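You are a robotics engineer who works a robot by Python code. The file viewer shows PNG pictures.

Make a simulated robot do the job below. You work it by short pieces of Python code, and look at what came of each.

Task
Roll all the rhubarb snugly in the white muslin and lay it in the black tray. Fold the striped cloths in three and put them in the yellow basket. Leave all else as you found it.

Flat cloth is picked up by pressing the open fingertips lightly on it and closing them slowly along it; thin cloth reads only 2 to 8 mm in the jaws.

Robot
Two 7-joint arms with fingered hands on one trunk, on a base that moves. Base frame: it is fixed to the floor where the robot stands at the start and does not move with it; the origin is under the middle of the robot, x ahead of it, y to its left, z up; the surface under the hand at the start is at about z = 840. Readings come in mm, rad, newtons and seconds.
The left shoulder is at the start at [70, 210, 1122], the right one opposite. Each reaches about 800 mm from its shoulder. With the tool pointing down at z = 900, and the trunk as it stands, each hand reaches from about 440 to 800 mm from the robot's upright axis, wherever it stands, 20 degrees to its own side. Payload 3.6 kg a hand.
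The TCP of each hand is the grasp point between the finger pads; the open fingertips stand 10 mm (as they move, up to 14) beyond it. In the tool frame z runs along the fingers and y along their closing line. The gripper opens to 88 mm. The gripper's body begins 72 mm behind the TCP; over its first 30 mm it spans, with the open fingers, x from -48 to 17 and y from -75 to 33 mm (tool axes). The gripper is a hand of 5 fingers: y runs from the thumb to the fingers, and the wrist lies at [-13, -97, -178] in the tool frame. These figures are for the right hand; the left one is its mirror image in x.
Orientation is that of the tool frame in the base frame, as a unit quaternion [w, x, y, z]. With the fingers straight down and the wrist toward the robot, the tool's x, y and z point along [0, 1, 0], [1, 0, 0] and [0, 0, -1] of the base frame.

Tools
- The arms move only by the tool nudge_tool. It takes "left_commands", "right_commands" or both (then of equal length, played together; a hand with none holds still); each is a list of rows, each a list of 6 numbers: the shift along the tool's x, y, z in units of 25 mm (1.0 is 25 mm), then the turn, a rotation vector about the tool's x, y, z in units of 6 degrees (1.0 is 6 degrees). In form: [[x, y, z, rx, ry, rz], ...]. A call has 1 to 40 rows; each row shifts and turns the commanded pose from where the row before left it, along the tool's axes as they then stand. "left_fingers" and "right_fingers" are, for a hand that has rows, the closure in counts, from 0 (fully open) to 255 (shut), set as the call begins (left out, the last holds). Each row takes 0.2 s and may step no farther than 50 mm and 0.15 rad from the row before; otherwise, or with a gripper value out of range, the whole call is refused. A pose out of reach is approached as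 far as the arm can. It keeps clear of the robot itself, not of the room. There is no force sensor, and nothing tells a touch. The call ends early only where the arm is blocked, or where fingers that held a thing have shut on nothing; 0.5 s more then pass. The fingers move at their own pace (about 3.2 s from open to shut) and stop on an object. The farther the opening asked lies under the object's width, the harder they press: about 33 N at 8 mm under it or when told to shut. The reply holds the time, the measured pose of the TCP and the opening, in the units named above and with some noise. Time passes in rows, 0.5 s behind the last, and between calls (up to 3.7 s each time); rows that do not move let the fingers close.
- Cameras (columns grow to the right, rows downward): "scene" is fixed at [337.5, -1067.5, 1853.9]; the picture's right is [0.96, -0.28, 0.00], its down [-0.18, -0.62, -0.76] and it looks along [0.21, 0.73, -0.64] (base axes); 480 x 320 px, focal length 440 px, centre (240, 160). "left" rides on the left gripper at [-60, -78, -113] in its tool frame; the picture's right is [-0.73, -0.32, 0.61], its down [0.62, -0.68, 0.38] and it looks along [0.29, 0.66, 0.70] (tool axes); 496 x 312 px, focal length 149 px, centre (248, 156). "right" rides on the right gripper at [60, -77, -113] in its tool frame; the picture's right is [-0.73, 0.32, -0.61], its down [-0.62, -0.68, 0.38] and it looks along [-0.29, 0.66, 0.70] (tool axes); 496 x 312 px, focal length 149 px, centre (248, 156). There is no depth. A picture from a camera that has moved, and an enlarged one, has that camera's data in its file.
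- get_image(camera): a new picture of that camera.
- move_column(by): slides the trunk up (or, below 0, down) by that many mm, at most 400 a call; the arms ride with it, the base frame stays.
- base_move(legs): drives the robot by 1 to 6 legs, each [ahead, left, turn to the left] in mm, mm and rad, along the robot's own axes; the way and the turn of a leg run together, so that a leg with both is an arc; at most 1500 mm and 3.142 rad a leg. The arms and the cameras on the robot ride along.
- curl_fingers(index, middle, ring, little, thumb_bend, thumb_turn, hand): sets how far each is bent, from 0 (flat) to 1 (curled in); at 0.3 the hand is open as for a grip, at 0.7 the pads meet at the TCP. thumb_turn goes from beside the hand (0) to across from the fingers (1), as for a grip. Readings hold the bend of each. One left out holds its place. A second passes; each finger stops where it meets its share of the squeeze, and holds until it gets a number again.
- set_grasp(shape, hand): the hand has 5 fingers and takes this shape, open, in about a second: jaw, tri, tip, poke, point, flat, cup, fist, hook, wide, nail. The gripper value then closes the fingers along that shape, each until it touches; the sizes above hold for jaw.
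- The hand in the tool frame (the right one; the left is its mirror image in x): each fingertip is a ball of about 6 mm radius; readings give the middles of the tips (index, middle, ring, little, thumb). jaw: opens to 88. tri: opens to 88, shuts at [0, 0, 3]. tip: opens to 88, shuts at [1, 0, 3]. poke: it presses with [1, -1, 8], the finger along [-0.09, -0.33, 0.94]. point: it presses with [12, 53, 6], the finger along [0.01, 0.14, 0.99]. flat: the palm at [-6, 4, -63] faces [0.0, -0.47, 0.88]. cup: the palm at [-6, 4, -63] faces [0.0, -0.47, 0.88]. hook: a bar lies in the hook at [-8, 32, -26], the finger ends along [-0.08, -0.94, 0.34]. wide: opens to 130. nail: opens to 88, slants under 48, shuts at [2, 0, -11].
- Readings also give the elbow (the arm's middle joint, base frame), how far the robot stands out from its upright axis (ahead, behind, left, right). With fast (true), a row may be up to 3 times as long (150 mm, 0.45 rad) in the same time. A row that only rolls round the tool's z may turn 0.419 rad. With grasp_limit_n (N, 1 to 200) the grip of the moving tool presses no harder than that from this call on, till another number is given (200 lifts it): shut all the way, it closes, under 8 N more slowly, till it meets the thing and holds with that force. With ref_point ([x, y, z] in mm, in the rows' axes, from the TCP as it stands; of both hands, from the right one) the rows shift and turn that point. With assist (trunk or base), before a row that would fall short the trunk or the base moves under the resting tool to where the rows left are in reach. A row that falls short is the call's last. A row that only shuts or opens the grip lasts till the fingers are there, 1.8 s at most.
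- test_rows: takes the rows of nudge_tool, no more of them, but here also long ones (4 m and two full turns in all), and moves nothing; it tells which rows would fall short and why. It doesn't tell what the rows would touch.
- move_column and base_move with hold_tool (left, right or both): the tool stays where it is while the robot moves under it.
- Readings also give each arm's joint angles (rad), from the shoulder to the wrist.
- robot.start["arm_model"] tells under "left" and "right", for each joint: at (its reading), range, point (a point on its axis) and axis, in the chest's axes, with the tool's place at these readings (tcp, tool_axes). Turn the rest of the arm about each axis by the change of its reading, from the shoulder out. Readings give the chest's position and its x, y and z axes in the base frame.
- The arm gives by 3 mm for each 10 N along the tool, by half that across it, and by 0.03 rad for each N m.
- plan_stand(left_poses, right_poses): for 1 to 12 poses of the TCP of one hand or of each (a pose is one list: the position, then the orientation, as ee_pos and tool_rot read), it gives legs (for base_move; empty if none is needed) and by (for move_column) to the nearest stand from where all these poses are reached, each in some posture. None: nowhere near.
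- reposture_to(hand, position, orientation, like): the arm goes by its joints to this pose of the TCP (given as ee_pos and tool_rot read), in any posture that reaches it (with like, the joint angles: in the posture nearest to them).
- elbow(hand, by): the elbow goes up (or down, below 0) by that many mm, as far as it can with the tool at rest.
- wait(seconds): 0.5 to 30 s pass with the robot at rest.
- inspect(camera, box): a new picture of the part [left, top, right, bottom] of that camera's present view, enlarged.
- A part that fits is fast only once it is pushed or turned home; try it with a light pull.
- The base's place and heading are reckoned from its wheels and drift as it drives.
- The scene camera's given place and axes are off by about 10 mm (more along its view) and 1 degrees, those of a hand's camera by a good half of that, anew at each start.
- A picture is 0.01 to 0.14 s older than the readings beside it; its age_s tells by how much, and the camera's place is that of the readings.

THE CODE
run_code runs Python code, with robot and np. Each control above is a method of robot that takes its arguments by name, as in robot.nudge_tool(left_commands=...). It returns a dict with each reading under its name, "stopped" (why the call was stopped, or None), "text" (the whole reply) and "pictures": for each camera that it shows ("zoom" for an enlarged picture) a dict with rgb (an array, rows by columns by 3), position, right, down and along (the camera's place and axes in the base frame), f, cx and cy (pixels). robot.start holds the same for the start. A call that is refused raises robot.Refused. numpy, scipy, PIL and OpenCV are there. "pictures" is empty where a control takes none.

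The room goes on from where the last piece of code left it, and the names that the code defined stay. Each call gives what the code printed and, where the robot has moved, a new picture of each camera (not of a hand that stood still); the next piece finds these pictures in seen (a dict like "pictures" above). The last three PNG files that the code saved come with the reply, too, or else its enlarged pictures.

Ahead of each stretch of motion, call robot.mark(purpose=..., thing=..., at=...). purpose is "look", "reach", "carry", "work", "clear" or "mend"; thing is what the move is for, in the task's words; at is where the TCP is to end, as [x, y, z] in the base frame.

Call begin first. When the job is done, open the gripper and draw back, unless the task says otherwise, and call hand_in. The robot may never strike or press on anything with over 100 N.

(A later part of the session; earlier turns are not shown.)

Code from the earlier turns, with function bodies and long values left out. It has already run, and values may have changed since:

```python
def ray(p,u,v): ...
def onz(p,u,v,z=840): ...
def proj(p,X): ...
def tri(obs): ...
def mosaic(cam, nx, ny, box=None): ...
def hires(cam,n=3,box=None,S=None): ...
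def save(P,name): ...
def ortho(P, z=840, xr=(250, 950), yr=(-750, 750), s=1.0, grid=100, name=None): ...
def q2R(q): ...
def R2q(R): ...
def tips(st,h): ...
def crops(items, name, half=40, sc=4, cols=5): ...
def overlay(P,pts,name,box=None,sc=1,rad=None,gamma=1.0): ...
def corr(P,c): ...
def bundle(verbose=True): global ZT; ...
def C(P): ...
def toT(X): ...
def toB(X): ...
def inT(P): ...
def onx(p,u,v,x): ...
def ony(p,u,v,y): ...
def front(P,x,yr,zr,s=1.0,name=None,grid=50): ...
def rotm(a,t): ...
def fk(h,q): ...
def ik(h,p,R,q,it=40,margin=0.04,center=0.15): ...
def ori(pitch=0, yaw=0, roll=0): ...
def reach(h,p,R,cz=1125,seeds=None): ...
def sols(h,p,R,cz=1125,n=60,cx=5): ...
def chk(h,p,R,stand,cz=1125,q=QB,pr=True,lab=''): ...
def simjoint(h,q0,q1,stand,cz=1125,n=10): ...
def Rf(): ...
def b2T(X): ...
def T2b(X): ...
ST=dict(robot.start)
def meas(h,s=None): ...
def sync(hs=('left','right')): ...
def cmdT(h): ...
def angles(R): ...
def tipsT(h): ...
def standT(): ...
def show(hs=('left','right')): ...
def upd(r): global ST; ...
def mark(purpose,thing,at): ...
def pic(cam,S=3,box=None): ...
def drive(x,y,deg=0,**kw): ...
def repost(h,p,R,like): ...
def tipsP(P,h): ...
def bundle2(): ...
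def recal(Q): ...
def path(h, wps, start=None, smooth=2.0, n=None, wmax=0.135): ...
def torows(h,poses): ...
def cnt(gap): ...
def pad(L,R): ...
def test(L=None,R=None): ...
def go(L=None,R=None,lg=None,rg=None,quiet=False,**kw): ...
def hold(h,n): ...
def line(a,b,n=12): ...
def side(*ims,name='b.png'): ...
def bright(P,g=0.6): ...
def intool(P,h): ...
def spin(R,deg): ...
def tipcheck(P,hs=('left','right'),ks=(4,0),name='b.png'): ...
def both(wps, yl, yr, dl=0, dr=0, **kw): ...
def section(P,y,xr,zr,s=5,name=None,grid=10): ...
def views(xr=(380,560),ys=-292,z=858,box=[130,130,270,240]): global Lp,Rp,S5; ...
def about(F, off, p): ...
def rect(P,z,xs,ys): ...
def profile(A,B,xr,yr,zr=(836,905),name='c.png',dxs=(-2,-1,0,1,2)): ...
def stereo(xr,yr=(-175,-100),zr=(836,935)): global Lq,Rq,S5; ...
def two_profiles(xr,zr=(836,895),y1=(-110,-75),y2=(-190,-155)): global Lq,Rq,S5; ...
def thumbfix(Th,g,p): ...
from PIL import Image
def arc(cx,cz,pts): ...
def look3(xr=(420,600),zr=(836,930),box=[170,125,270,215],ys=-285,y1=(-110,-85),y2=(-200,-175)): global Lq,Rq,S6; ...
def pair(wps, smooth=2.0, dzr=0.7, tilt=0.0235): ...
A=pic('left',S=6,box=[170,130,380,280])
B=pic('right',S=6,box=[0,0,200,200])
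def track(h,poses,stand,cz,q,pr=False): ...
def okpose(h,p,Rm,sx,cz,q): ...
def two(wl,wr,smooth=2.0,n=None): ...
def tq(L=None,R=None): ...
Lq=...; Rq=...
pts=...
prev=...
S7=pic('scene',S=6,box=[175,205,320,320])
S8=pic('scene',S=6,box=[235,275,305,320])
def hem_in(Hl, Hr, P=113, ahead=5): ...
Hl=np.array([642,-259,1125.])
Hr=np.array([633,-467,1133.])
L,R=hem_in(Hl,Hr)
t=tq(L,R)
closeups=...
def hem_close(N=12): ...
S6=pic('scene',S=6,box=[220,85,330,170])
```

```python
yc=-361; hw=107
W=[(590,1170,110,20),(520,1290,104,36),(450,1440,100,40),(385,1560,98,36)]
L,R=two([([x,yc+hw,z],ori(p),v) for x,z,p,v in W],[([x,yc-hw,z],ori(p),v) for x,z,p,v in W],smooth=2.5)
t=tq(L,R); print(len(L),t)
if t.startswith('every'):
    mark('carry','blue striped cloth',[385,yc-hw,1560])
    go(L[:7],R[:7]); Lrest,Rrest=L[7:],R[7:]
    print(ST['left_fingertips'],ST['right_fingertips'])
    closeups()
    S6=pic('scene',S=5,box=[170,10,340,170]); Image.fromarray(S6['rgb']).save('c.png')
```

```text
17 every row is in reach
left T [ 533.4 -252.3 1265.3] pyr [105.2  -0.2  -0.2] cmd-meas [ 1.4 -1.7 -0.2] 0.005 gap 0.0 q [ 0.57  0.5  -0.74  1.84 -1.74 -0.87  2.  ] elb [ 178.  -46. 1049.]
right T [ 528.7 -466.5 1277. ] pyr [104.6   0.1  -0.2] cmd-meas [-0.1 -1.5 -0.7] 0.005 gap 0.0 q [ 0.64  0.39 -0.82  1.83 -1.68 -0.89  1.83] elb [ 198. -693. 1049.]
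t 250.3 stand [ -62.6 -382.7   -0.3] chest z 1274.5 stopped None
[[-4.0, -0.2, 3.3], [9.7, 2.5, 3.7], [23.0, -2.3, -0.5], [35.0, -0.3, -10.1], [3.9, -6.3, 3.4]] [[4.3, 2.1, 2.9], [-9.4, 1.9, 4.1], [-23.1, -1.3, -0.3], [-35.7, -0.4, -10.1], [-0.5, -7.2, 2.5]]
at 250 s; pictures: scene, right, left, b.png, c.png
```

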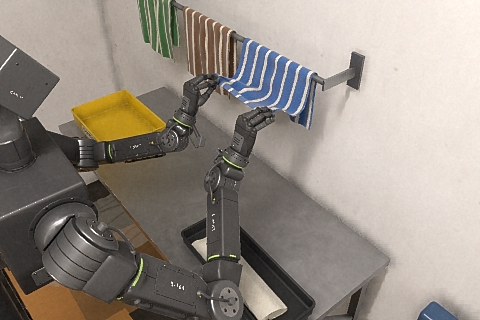

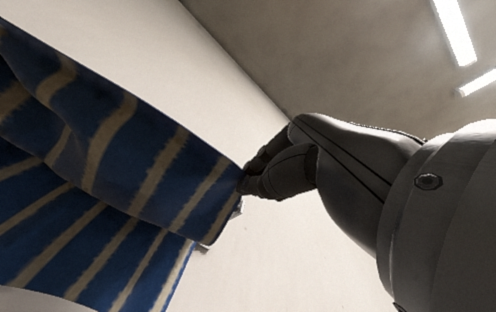

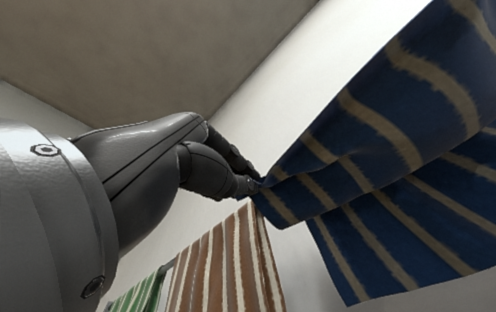

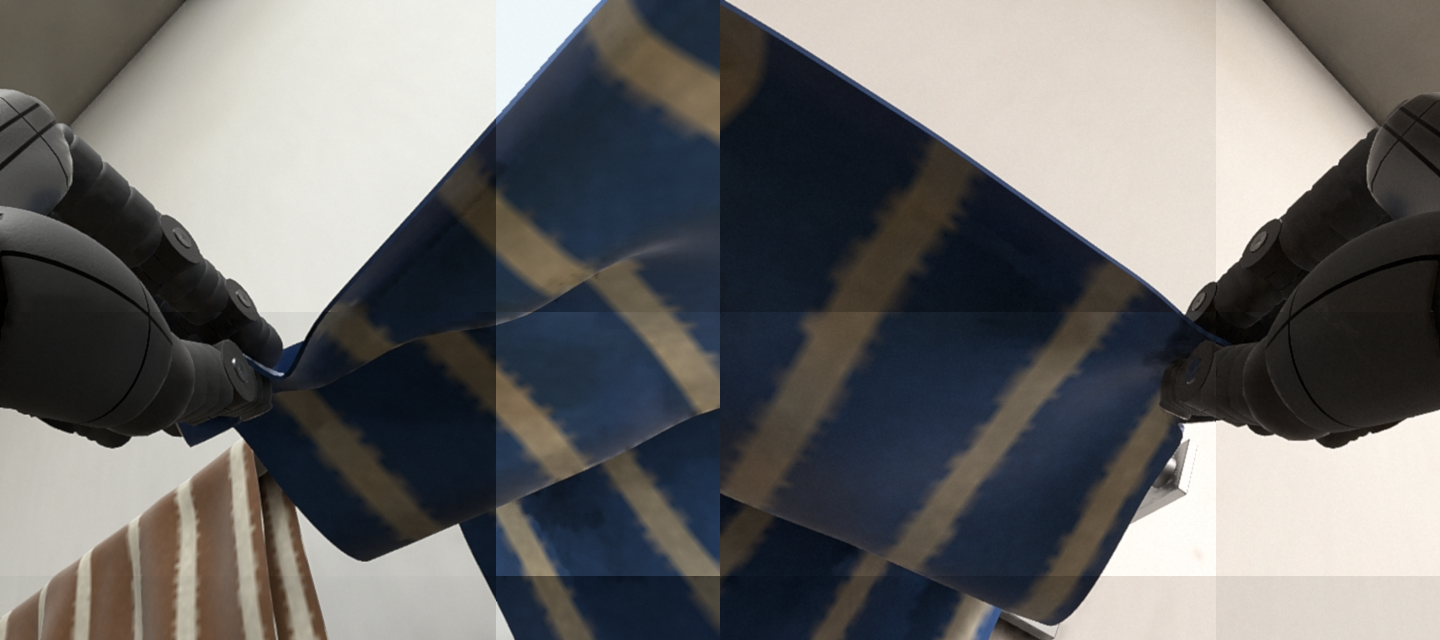

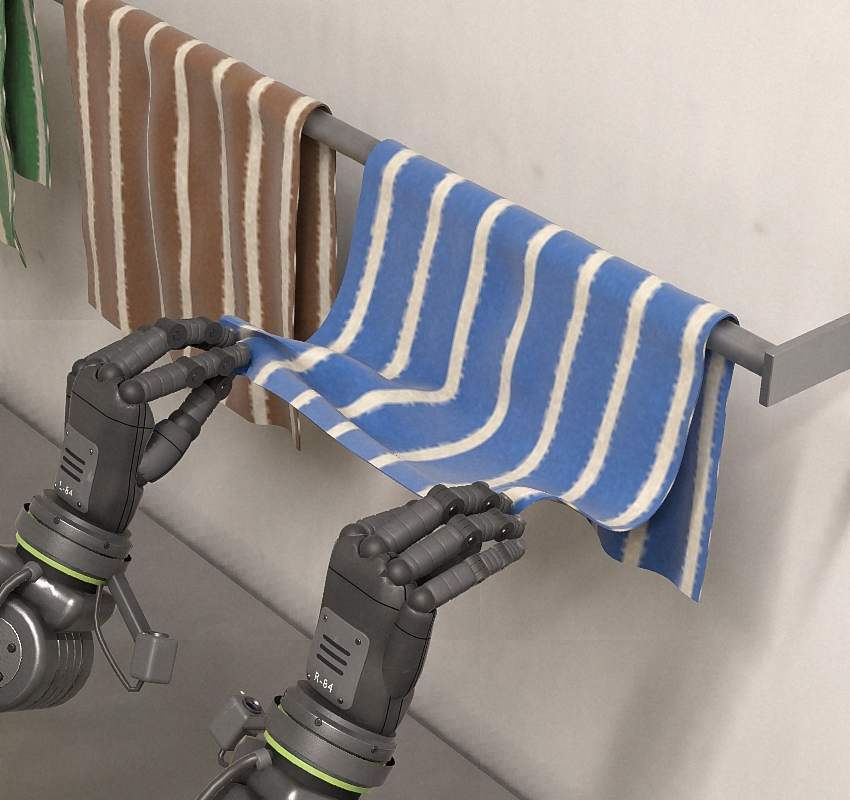

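```python
go(Lrest,Rrest)
print(ST['left_fingertips'],ST['right_fingertips'])
S6=pic('scene',S=4,box=[80,0,360,220]); Image.fromarray(S6['rgb']).save('c.png')
```

```text
left T [ 383.4 -251.5 1560.3] pyr [98.4  0.2 -0.1] cmd-meas [ 1.6 -2.5 -0.3] 0.008 gap 0.0 q [ 1.3   0.46 -0.53  2.39 -0.27 -1.3   0.72] elb [ 288.  -54. 1221.]
right T [ 385.6 -466.1 1560.4] pyr [98.2  0.1 -0.2] cmd-meas [-0.6 -1.9 -0.4] 0.005 gap 0.0 q [ 1.29  0.2  -0.59  2.32 -0.44 -1.31  0.58] elb [ 307. -643. 1210.]
t 253.0 stand [ -62.6 -382.7   -0.3] chest z 1274.0 stopped None
[[-4.0, -0.2, 3.3], [9.7, 2.5, 3.7], [23.0, -2.3, -0.5], [35.0, -0.3, -10.1], [3.9, -6.3, 3.4]] [[4.3, 2.1, 2.9], [-9.4, 1.9, 4.1], [-23.1, -1.3, -0.3], [-35.7, -0.4, -10.1], [-0.5, -7.2, 2.5]]
at 254 s; pictures: scene, right, left, c.png
```

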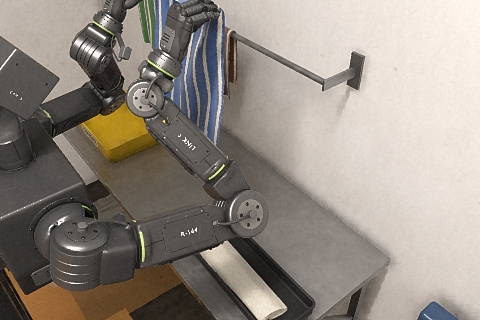

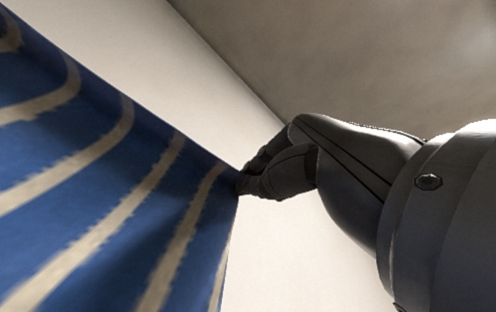

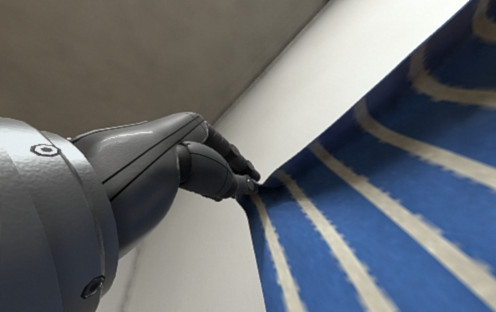

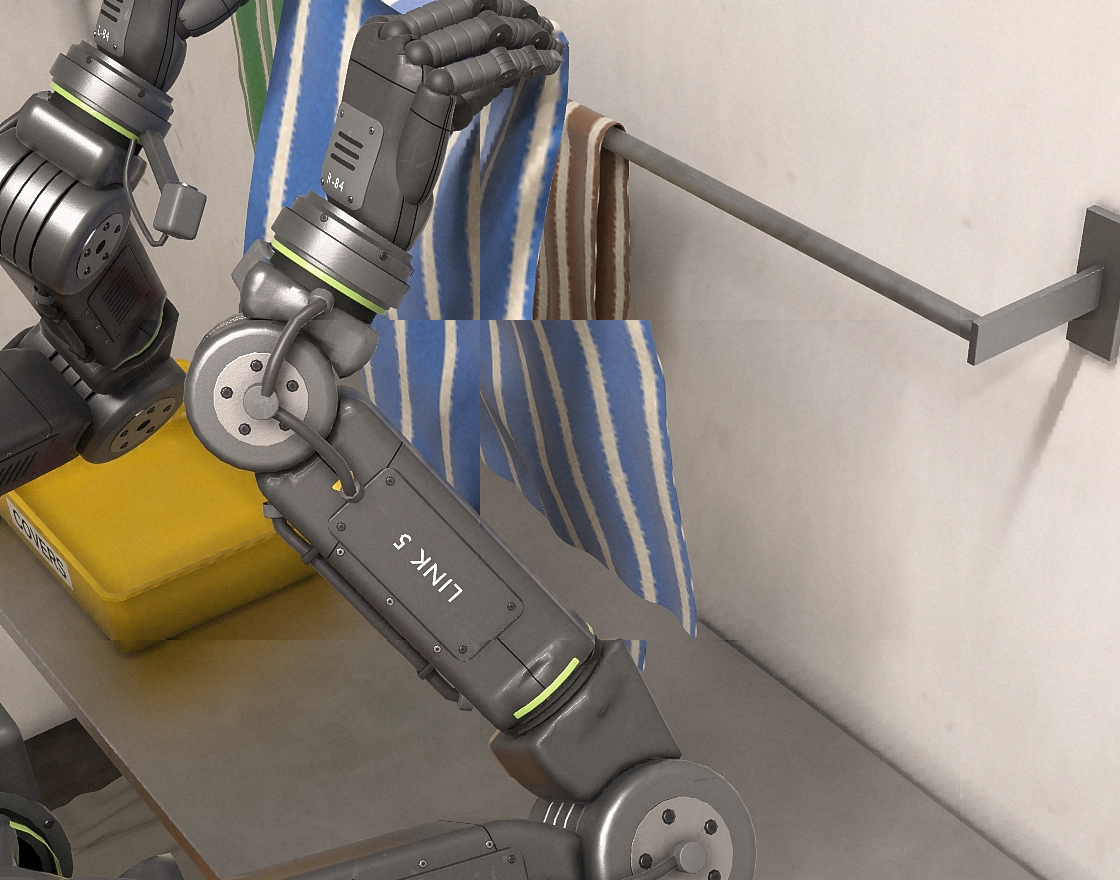

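```python
mark('carry','blue striped cloth',[432,-175,1275])
drive(-55,-80,0.0); show()
yc=-68; hw=107
def pairc(W,smooth=2.0,yc_=None,hw_=None,dl=(0,0,0),dr=(0,0,0)):
    y=yc if yc_ is None else yc_; h=hw if hw_ is None else hw_
    return two([w if isinstance(w[0],str) else (np.array([w[0],y+h,w[1]])+dl,ori(w[2]),w[3]) for w in W],[w if isinstance(w[0],str) else (np.array([w[0],y-h,w[1]])+dr,ori(w[2]),w[3]) for w in W],smooth=smooth)
L,R=pairc([(432,1285,72,36)],smooth=4)
t=tq(L,R); print(len(L),t)
if t.startswith('every'):
    go(L,R)
    S6=pic('scene',S=4,box=[100,0,300,240]); Image.fromarray(S6['rgb']).save('c.png')
```

```text
left T [ 387.    61.1 1559.8] pyr [98.1  1.1 -0.2] cmd-meas [0. 0. 0.] 0.000 gap 0.0 q [ 1.3   0.46 -0.53  2.39 -0.27 -1.31  0.72] elb [ 287.  254. 1221.]
right T [ 392.1 -153.6 1560.5] pyr [98.2  1.  -0.3] cmd-meas [0. 0. 0.] 0.000 gap 0.0 q [ 1.29  0.2  -0.59  2.32 -0.44 -1.31  0.58] elb [ 317. -333. 1210.]
t 257.3 stand [-52.3 -85.9   0.8] chest z 1274.0 stopped None
12 left hand would fall short: row 6, 7, 8 (row 6: joint 4 at its end (1 is at the shoulder); short by 36.0 mm and 0.052 rad; the last pose is in reach with the trunk moved by 50.0 mm; with assist the robot looks for a place from whi | right hand would fall short: row 8 (row 8: joint 4 at its end (1 is at the shoulder); short by 34.0 mm and 0.052 rad; the last pose is in reach with the trunk moved by 50.0 mm; with assist the robot looks for a place from which th
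at 258 s; pictures: scene, right, left
```

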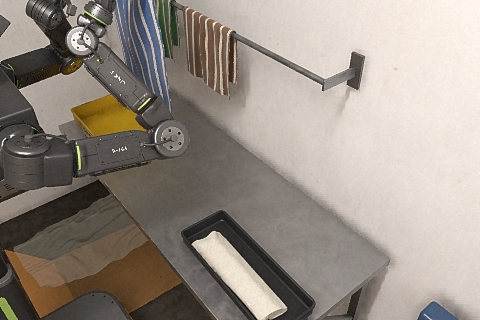

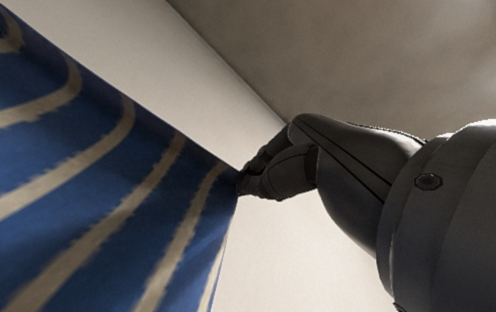

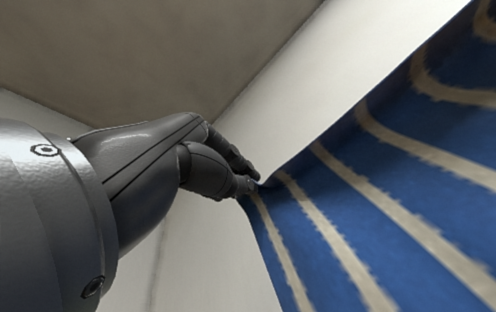

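```python
for W in ([(470,1430,100,36),(470,1340,100,36),(448,1280,100,30)],[(450,1450,104,36),(460,1340,104,36),(445,1280,102,30)],[(490,1430,98,36),(490,1340,98,36),(455,1280,96,30)]):
    L,R=pairc(W+[(450,1245,W[-1][2],20),(590,1107,80,28),(450,965,60,28),(335,862,42,28)],smooth=2)
    print(W,len(L),tq(L,R))
```

```text
[(470, 1430, 100, 36), (470, 1340, 100, 36), (448, 1280, 100, 30)] 33 every row is in reach
[(450, 1450, 104, 36), (460, 1340, 104, 36), (445, 1280, 102, 30)] 33 every row is in reach
[(490, 1430, 98, 36), (490, 1340, 98, 36), (455, 1280, 96, 30)] 33 every row is in reach
at 259 s; pictures: scene
```

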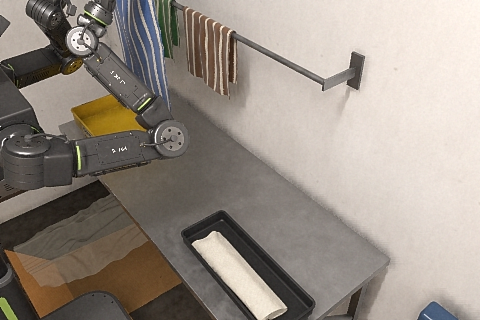

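```python
mark('work','blue striped cloth',[510,-175,1165])
L,R=pairc([(450,1450,104,36),(458,1340,104,34),(440,1275,102,22),(437,1245,102,12),(512,1165,92,18)],smooth=2.5)
t=tq(L,R); print(len(L),t)
if t.startswith('every'):
    go(L,R)
    S6=pic('scene',S=5,box=[100,20,290,220]); Image.fromarray(S6['rgb']).save('c.png')
    ortho(S6,842,(380,640),(-260,140),s=2.5,grid=20,name='a.png')
```

```text
21 every row is in reach
left T [ 511.7   37.3 1165.5] pyr [92. -0. -0.] cmd-meas [ 0.3  1.7 -0.5] 0.001 gap 0.0 q [ 0.39  0.5  -0.79  1.91 -1.65 -0.89  1.88] elb [ 133.  258. 1020.]
right T [ 512.  -176.4 1165. ] pyr [92.   0.2  0.2] cmd-meas [ 0.   1.4 -0. ] 0.005 gap 0.0 q [ 0.35  0.43 -0.76  1.9  -1.68 -0.87  1.83] elb [ 138. -400. 1008.]
t 263.5 stand [-52.3 -85.8   0.7] chest z 1274.4 stopped None
at 264 s; pictures: scene, right, left, c.png, a.png
```

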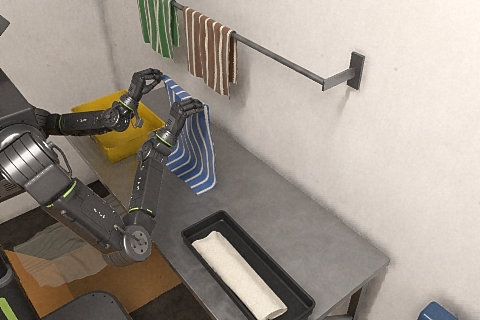

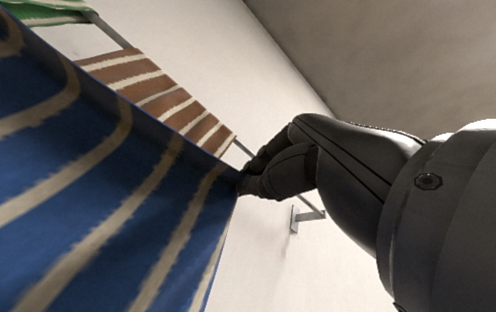

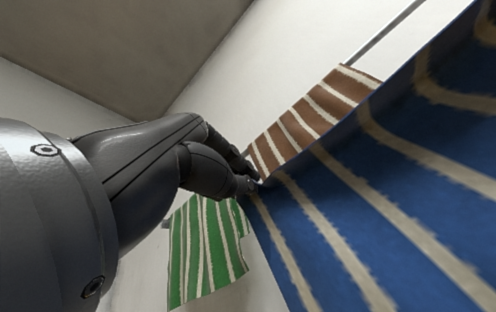

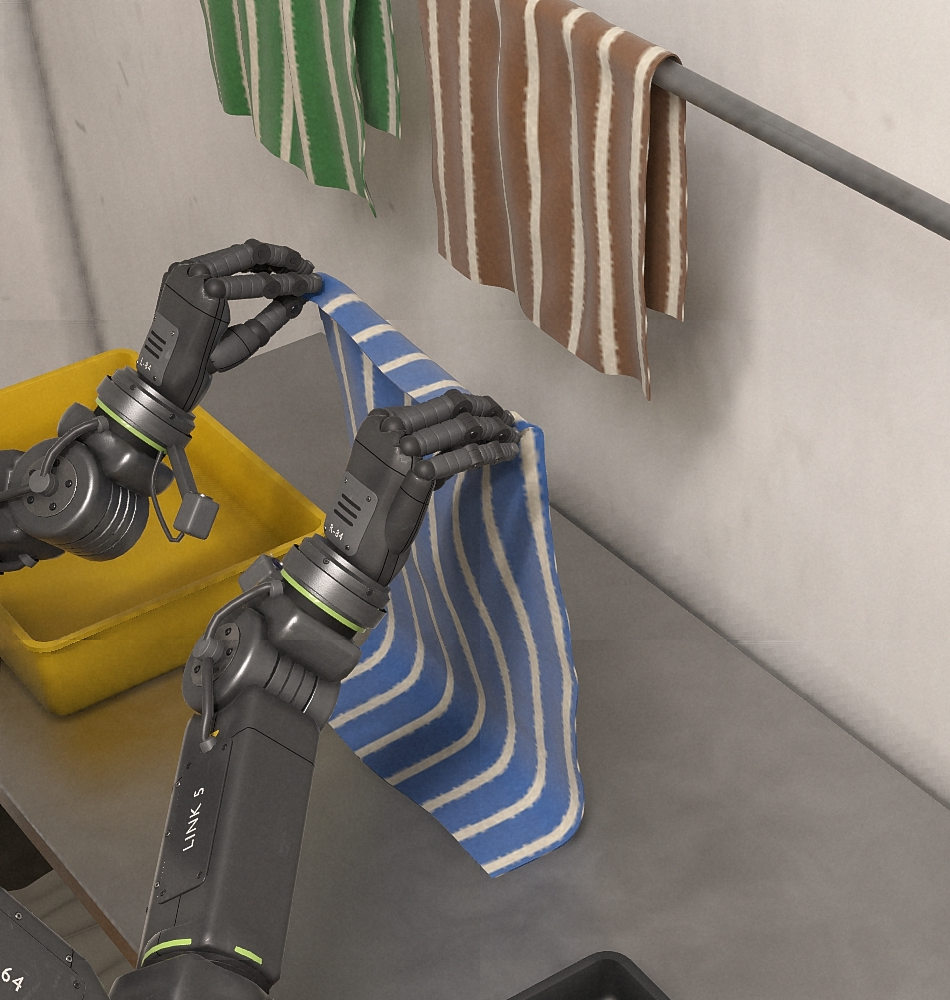

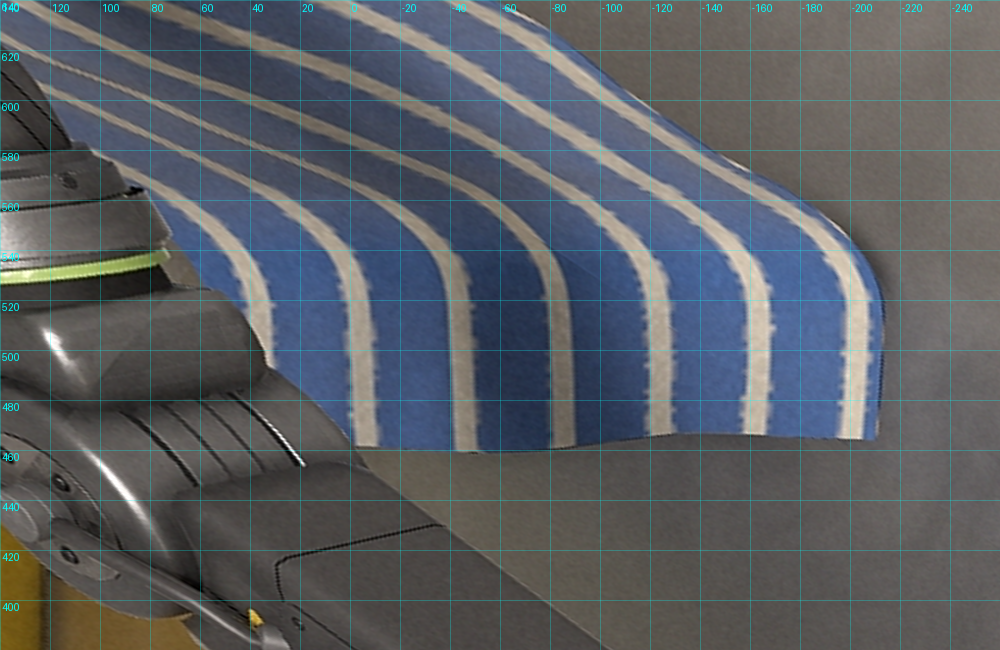

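```python
mark('work','blue striped cloth',[480,-175,1000])
L,R=pairc([(580,1098,82,20),('hold',1),(480,998,64,22)],smooth=1.5)
t=tq(L,R); print(len(L),t)
if t.startswith('every'):
    go(L,R)
    S6=pic('scene',S=5,box=[100,50,290,220]); Image.fromarray(S6['rgb']).save('c.png')
    side(Image.fromarray(ortho(S6,843,(380,640),(-260,140),s=2,grid=20)),section(S6,-213,(440,630),(830,960),s=3.5),name='a.png')
```

```text
14 every row is in reach
left T [480.2  37.3 998.3] pyr [63.9 -0.1 -0. ] cmd-meas [-0.2  1.7 -0.3] 0.002 gap 0.0 q [ 0.16  0.51 -0.81  1.9  -1.32 -0.85  1.68] elb [ 72. 260. 999.]
right T [ 479.7 -176.2  997.7] pyr [63.9  0.  -0.1] cmd-meas [0.3 1.2 0.3] 0.003 gap 0.0 q [ 0.12  0.43 -0.78  1.89 -1.36 -0.84  1.62] elb [  74. -402.  988.]
t 267.4 stand [-52.3 -85.8   0.7] chest z 1273.9 stopped None
at 267 s; pictures: scene, right, left, c.png, a.png
```

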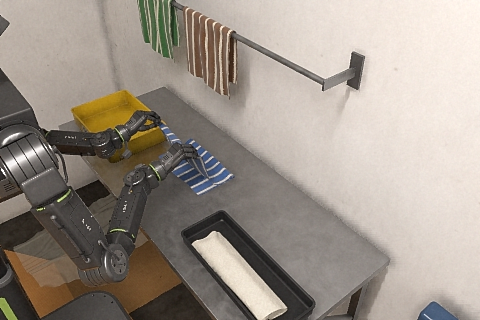

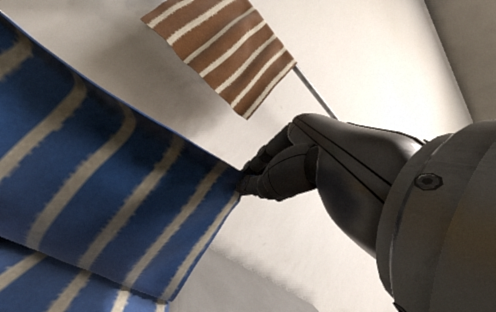

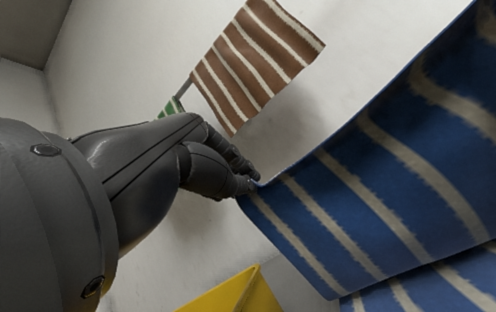

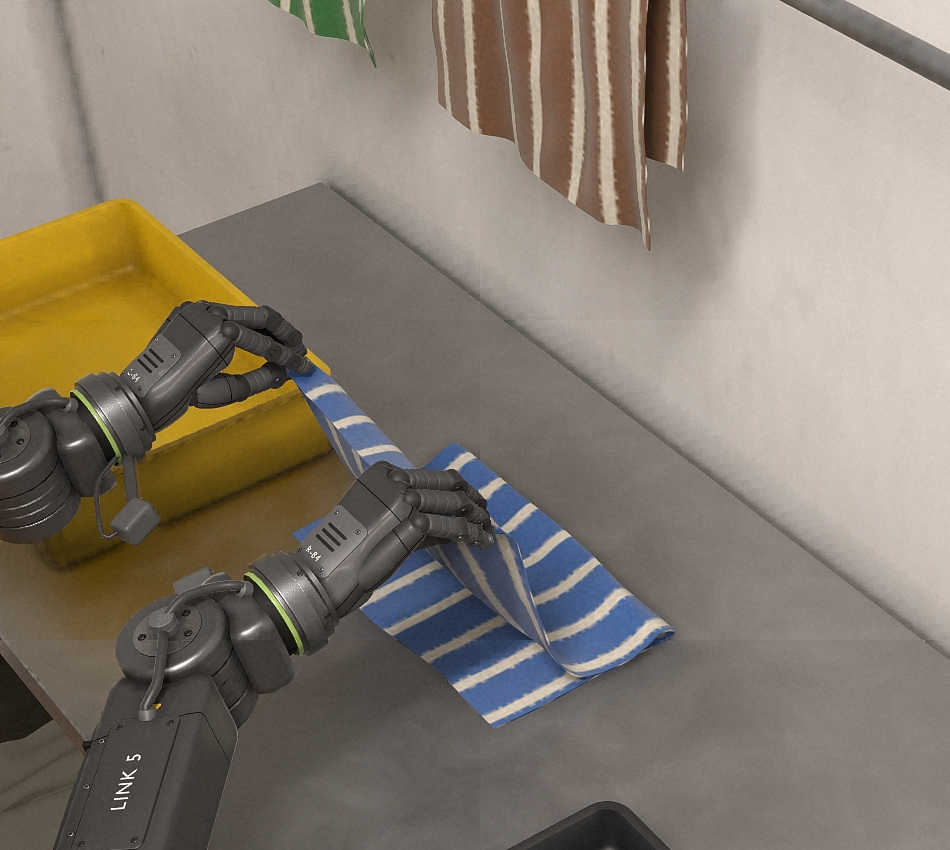

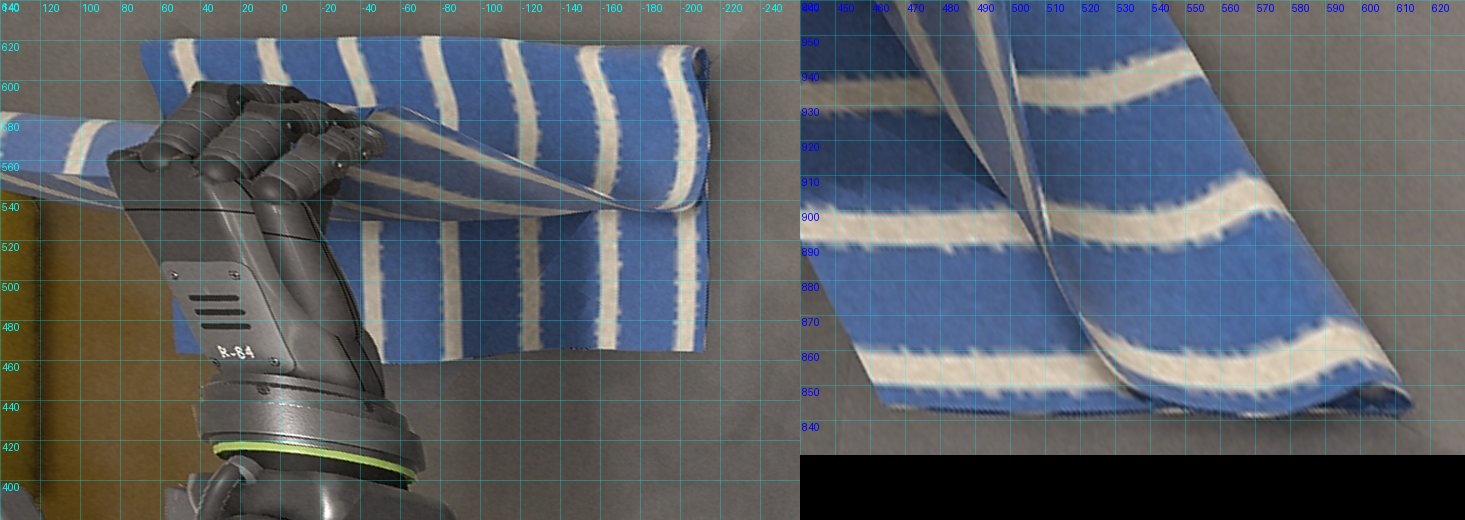

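```python
mark('work','blue striped cloth',[465,-175,1010])
L,R=pairc([(561,1117,78,28),('hold',1),(462,1012,64,24)],smooth=1.5)
t=tq(L,R); print(len(L),t)
if t.startswith('every'):
    go(L,R)
    S6=pic('scene',S=5,box=[100,50,290,220]); Image.fromarray(S6['rgb']).save('c.png')
    side(Image.fromarray(ortho(S6,843,(380,640),(-260,140),s=2,grid=20)),section(S6,-213,(440,630),(830,960),s=3.5),name='a.png')
```

```text
14 every row is in reach
left T [ 462.1   37.7 1012.1] pyr [64.2 -0.1  0. ] cmd-meas [-0.1  1.3 -0.1] 0.004 gap 0.0 q [ 0.12  0.54 -0.81  1.99 -1.3  -0.87  1.62] elb [  62.  268. 1001.]
right T [ 462.1 -176.6 1012.1] pyr [64.   0.1 -0.1] cmd-meas [-0.1  1.6 -0.1] 0.002 gap 0.0 q [ 0.08  0.45 -0.78  1.98 -1.33 -0.87  1.56] elb [  64. -408.  989.]
t 270.8 stand [-52.3 -85.8   0.7] chest z 1273.8 stopped None
at 271 s; pictures: scene, right, left, c.png, a.png
```

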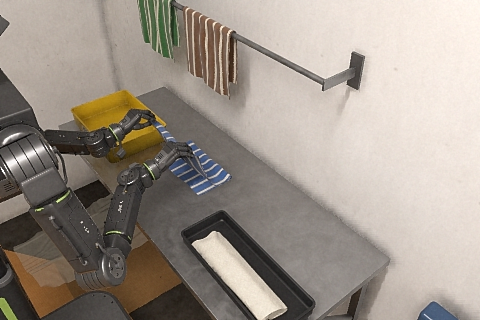

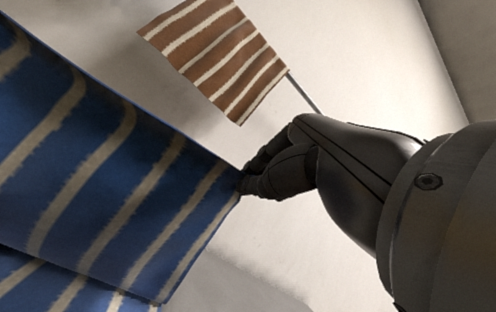

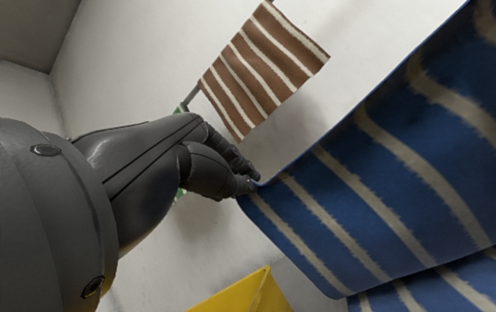

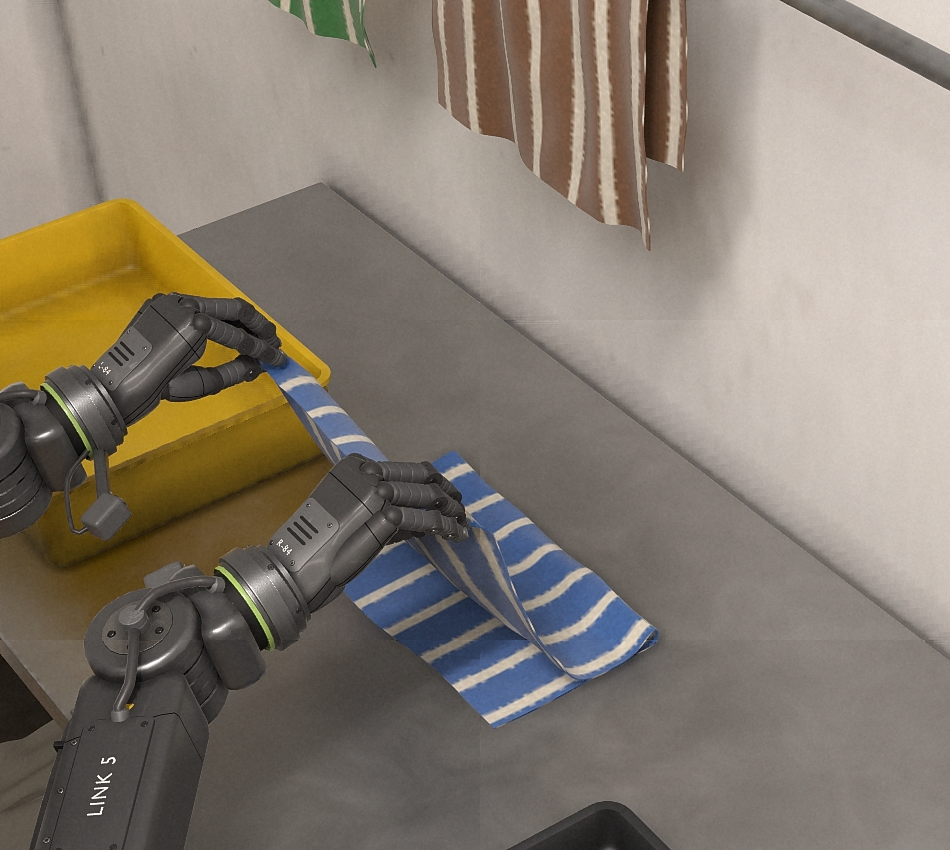

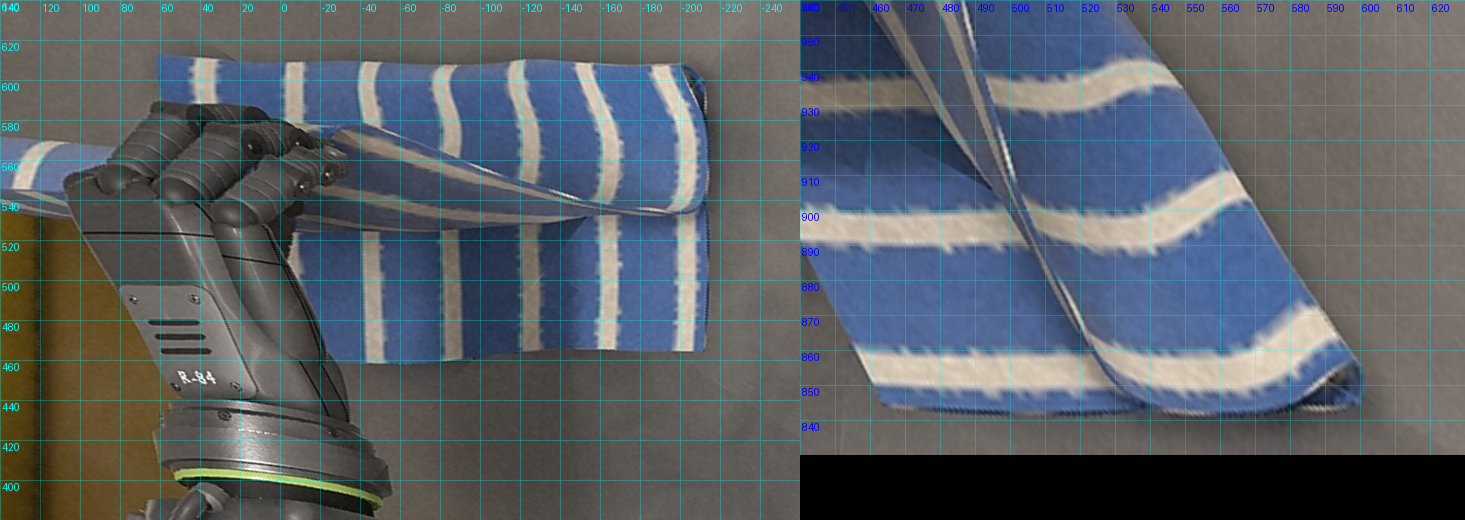

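```python
mark('work','blue striped cloth',[334,-175,864])
L,R=pairc([(422,998,58,22),(378,930,50,22),(350,885,45,18),(334,864,42,12)],smooth=1.5)
L2,R2=None,None
t=tq(L,R); print(len(L),t)
if t.startswith('every'):
    go(L,R)
    S6=pic('scene',S=5,box=[90,80,280,230]); Image.fromarray(S6['rgb']).save('c.png')
    side(Image.fromarray(ortho(S6,843,(300,640),(-260,140),s=2,grid=20)),section(S6,-213,(440,630),(830,960),s=3.5),name='a.png')
    closeups()
```

```text
13 every row is in reach
left T [335.   37.1 864.7] pyr [42.1 -0.   0.2] cmd-meas [-1.   1.9 -0.7] 0.004 gap 0.0 q [-0.19  0.59 -0.9   1.99 -1.25 -0.95  1.64] elb [ -23.  278. 1004.]
right T [ 334.3 -176.2  863.2] pyr [42.2  0.2  0.2] cmd-meas [-0.3  1.2  0.8] 0.005 gap 0.0 q [-0.22  0.5  -0.88  1.96 -1.3  -0.95  1.61] elb [ -22. -422.  994.]
t 274.7 stand [-52.3 -85.8   0.7] chest z 1274.2 stopped None
at 275 s; pictures: scene, right, left, c.png, a.png, b.png
```

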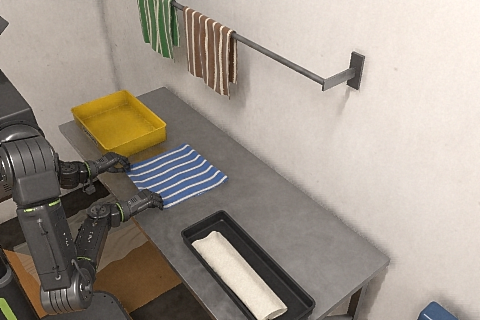

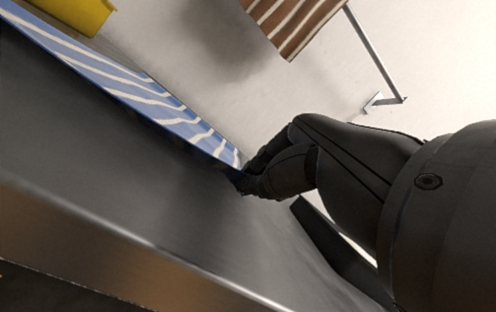

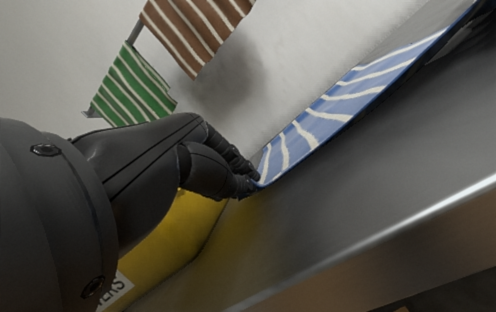

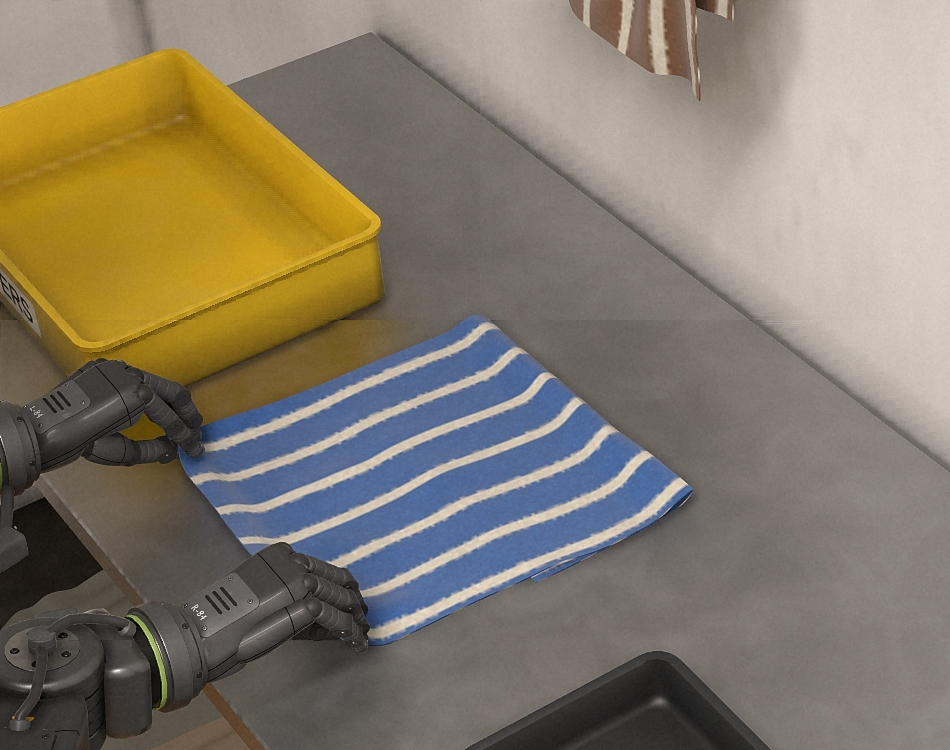

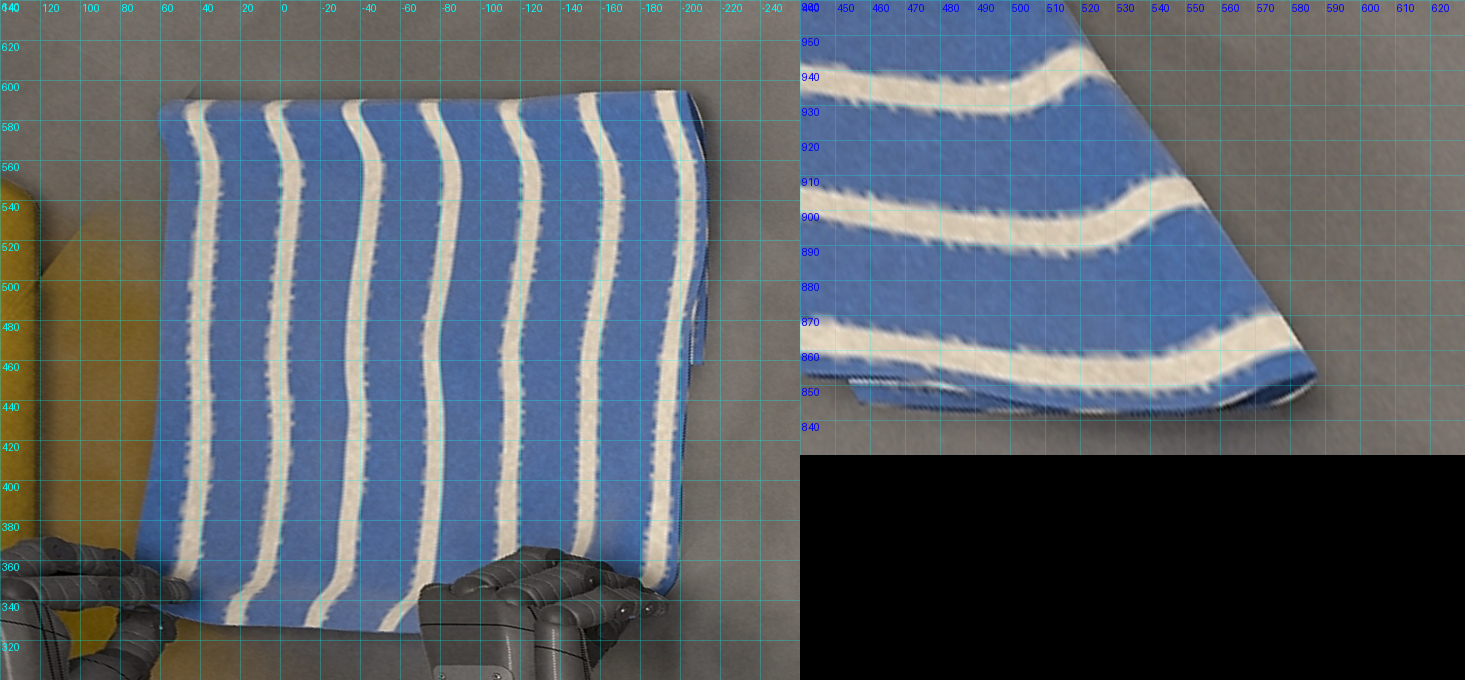

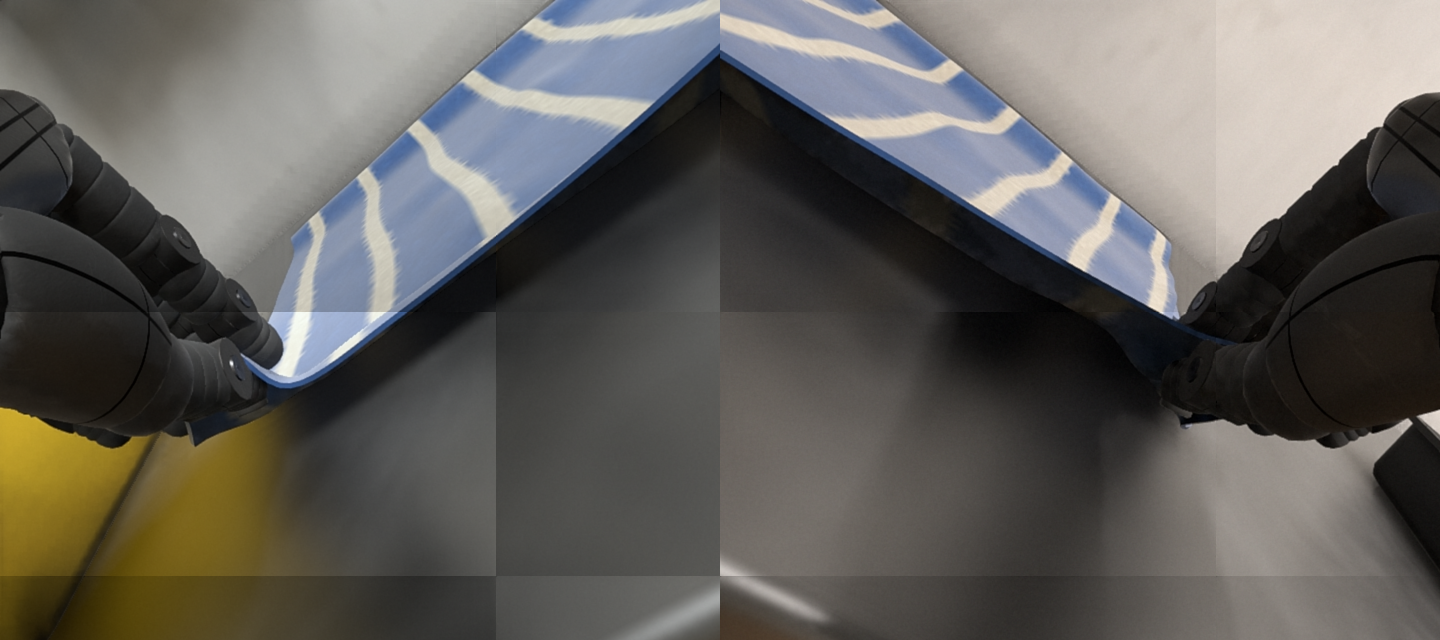

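```python
mark('clear','blue striped cloth',[310,-175,880])
L,R=pairc([(331,865,42,1),(312,866,42,10),(318,905,38,22)],smooth=1)
L2=path('left',[([430,28,915],ori(22),40),([582,25,884],ori(0.5),36)],start=L[-1],smooth=2.5)
R2=path('right',[([430,-178,915],ori(22),40),([584,-181,884],ori(0.5),36)],start=R[-1],smooth=2.5,n=len(L2))
t=tq(L+L2,R+R2); print(len(L),len(L2),len(R2),t)
if t.startswith('every'):
    go(L[:6],R[:6],lg=28,rg=28,quiet=True)
    mark('reach','blue striped cloth',[584,-181,850])
    go(L[6:]+L2,R[6:]+R2)
    Lq=pic('left',S=4); Rq=pic('right',S=4)
    side(Image.fromarray(ortho(Lq,850,(480,640),(-240,90),s=2.2,grid=20)),Image.fromarray(ortho(Rq,850,(480,640),(-240,90),s=2.2,grid=20)),name='a.png')
    S6=pic('scene',S=4,box=[60,70,290,230]); Image.fromarray(S6['rgb']).save('c.png')
    profile(Lq,Rq,(520,620),(-100,-60),(834,875),name='b.png',dxs=(-1,0,1))
```

```text
8 10 10 every row is in reach
left T [582.9  23.6 884.5] pyr [ 0.3 -0.1 -0.1] cmd-meas [-0.9  1.4 -0.5] 0.004 gap 28.1 q [ 0.72  0.22 -0.75  1.22  0.24 -1.12  0.64] elb [ 226.  180. 1057.]
right T [ 583.9 -181.7  883.6] pyr [ 0.4  0.2 -0.2] cmd-meas [0.1 0.7 0.4] 0.005 gap 28.8 q [ 0.68  0.21 -0.67  1.24  0.18 -1.14  0.61] elb [ 226. -335. 1048.]
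t 279.9 stand [-52.4 -85.7   0.7] chest z 1273.9 stopped None
max corr 0.9851298
at 280 s; pictures: scene, right, left, a.png, c.png, b.png
```

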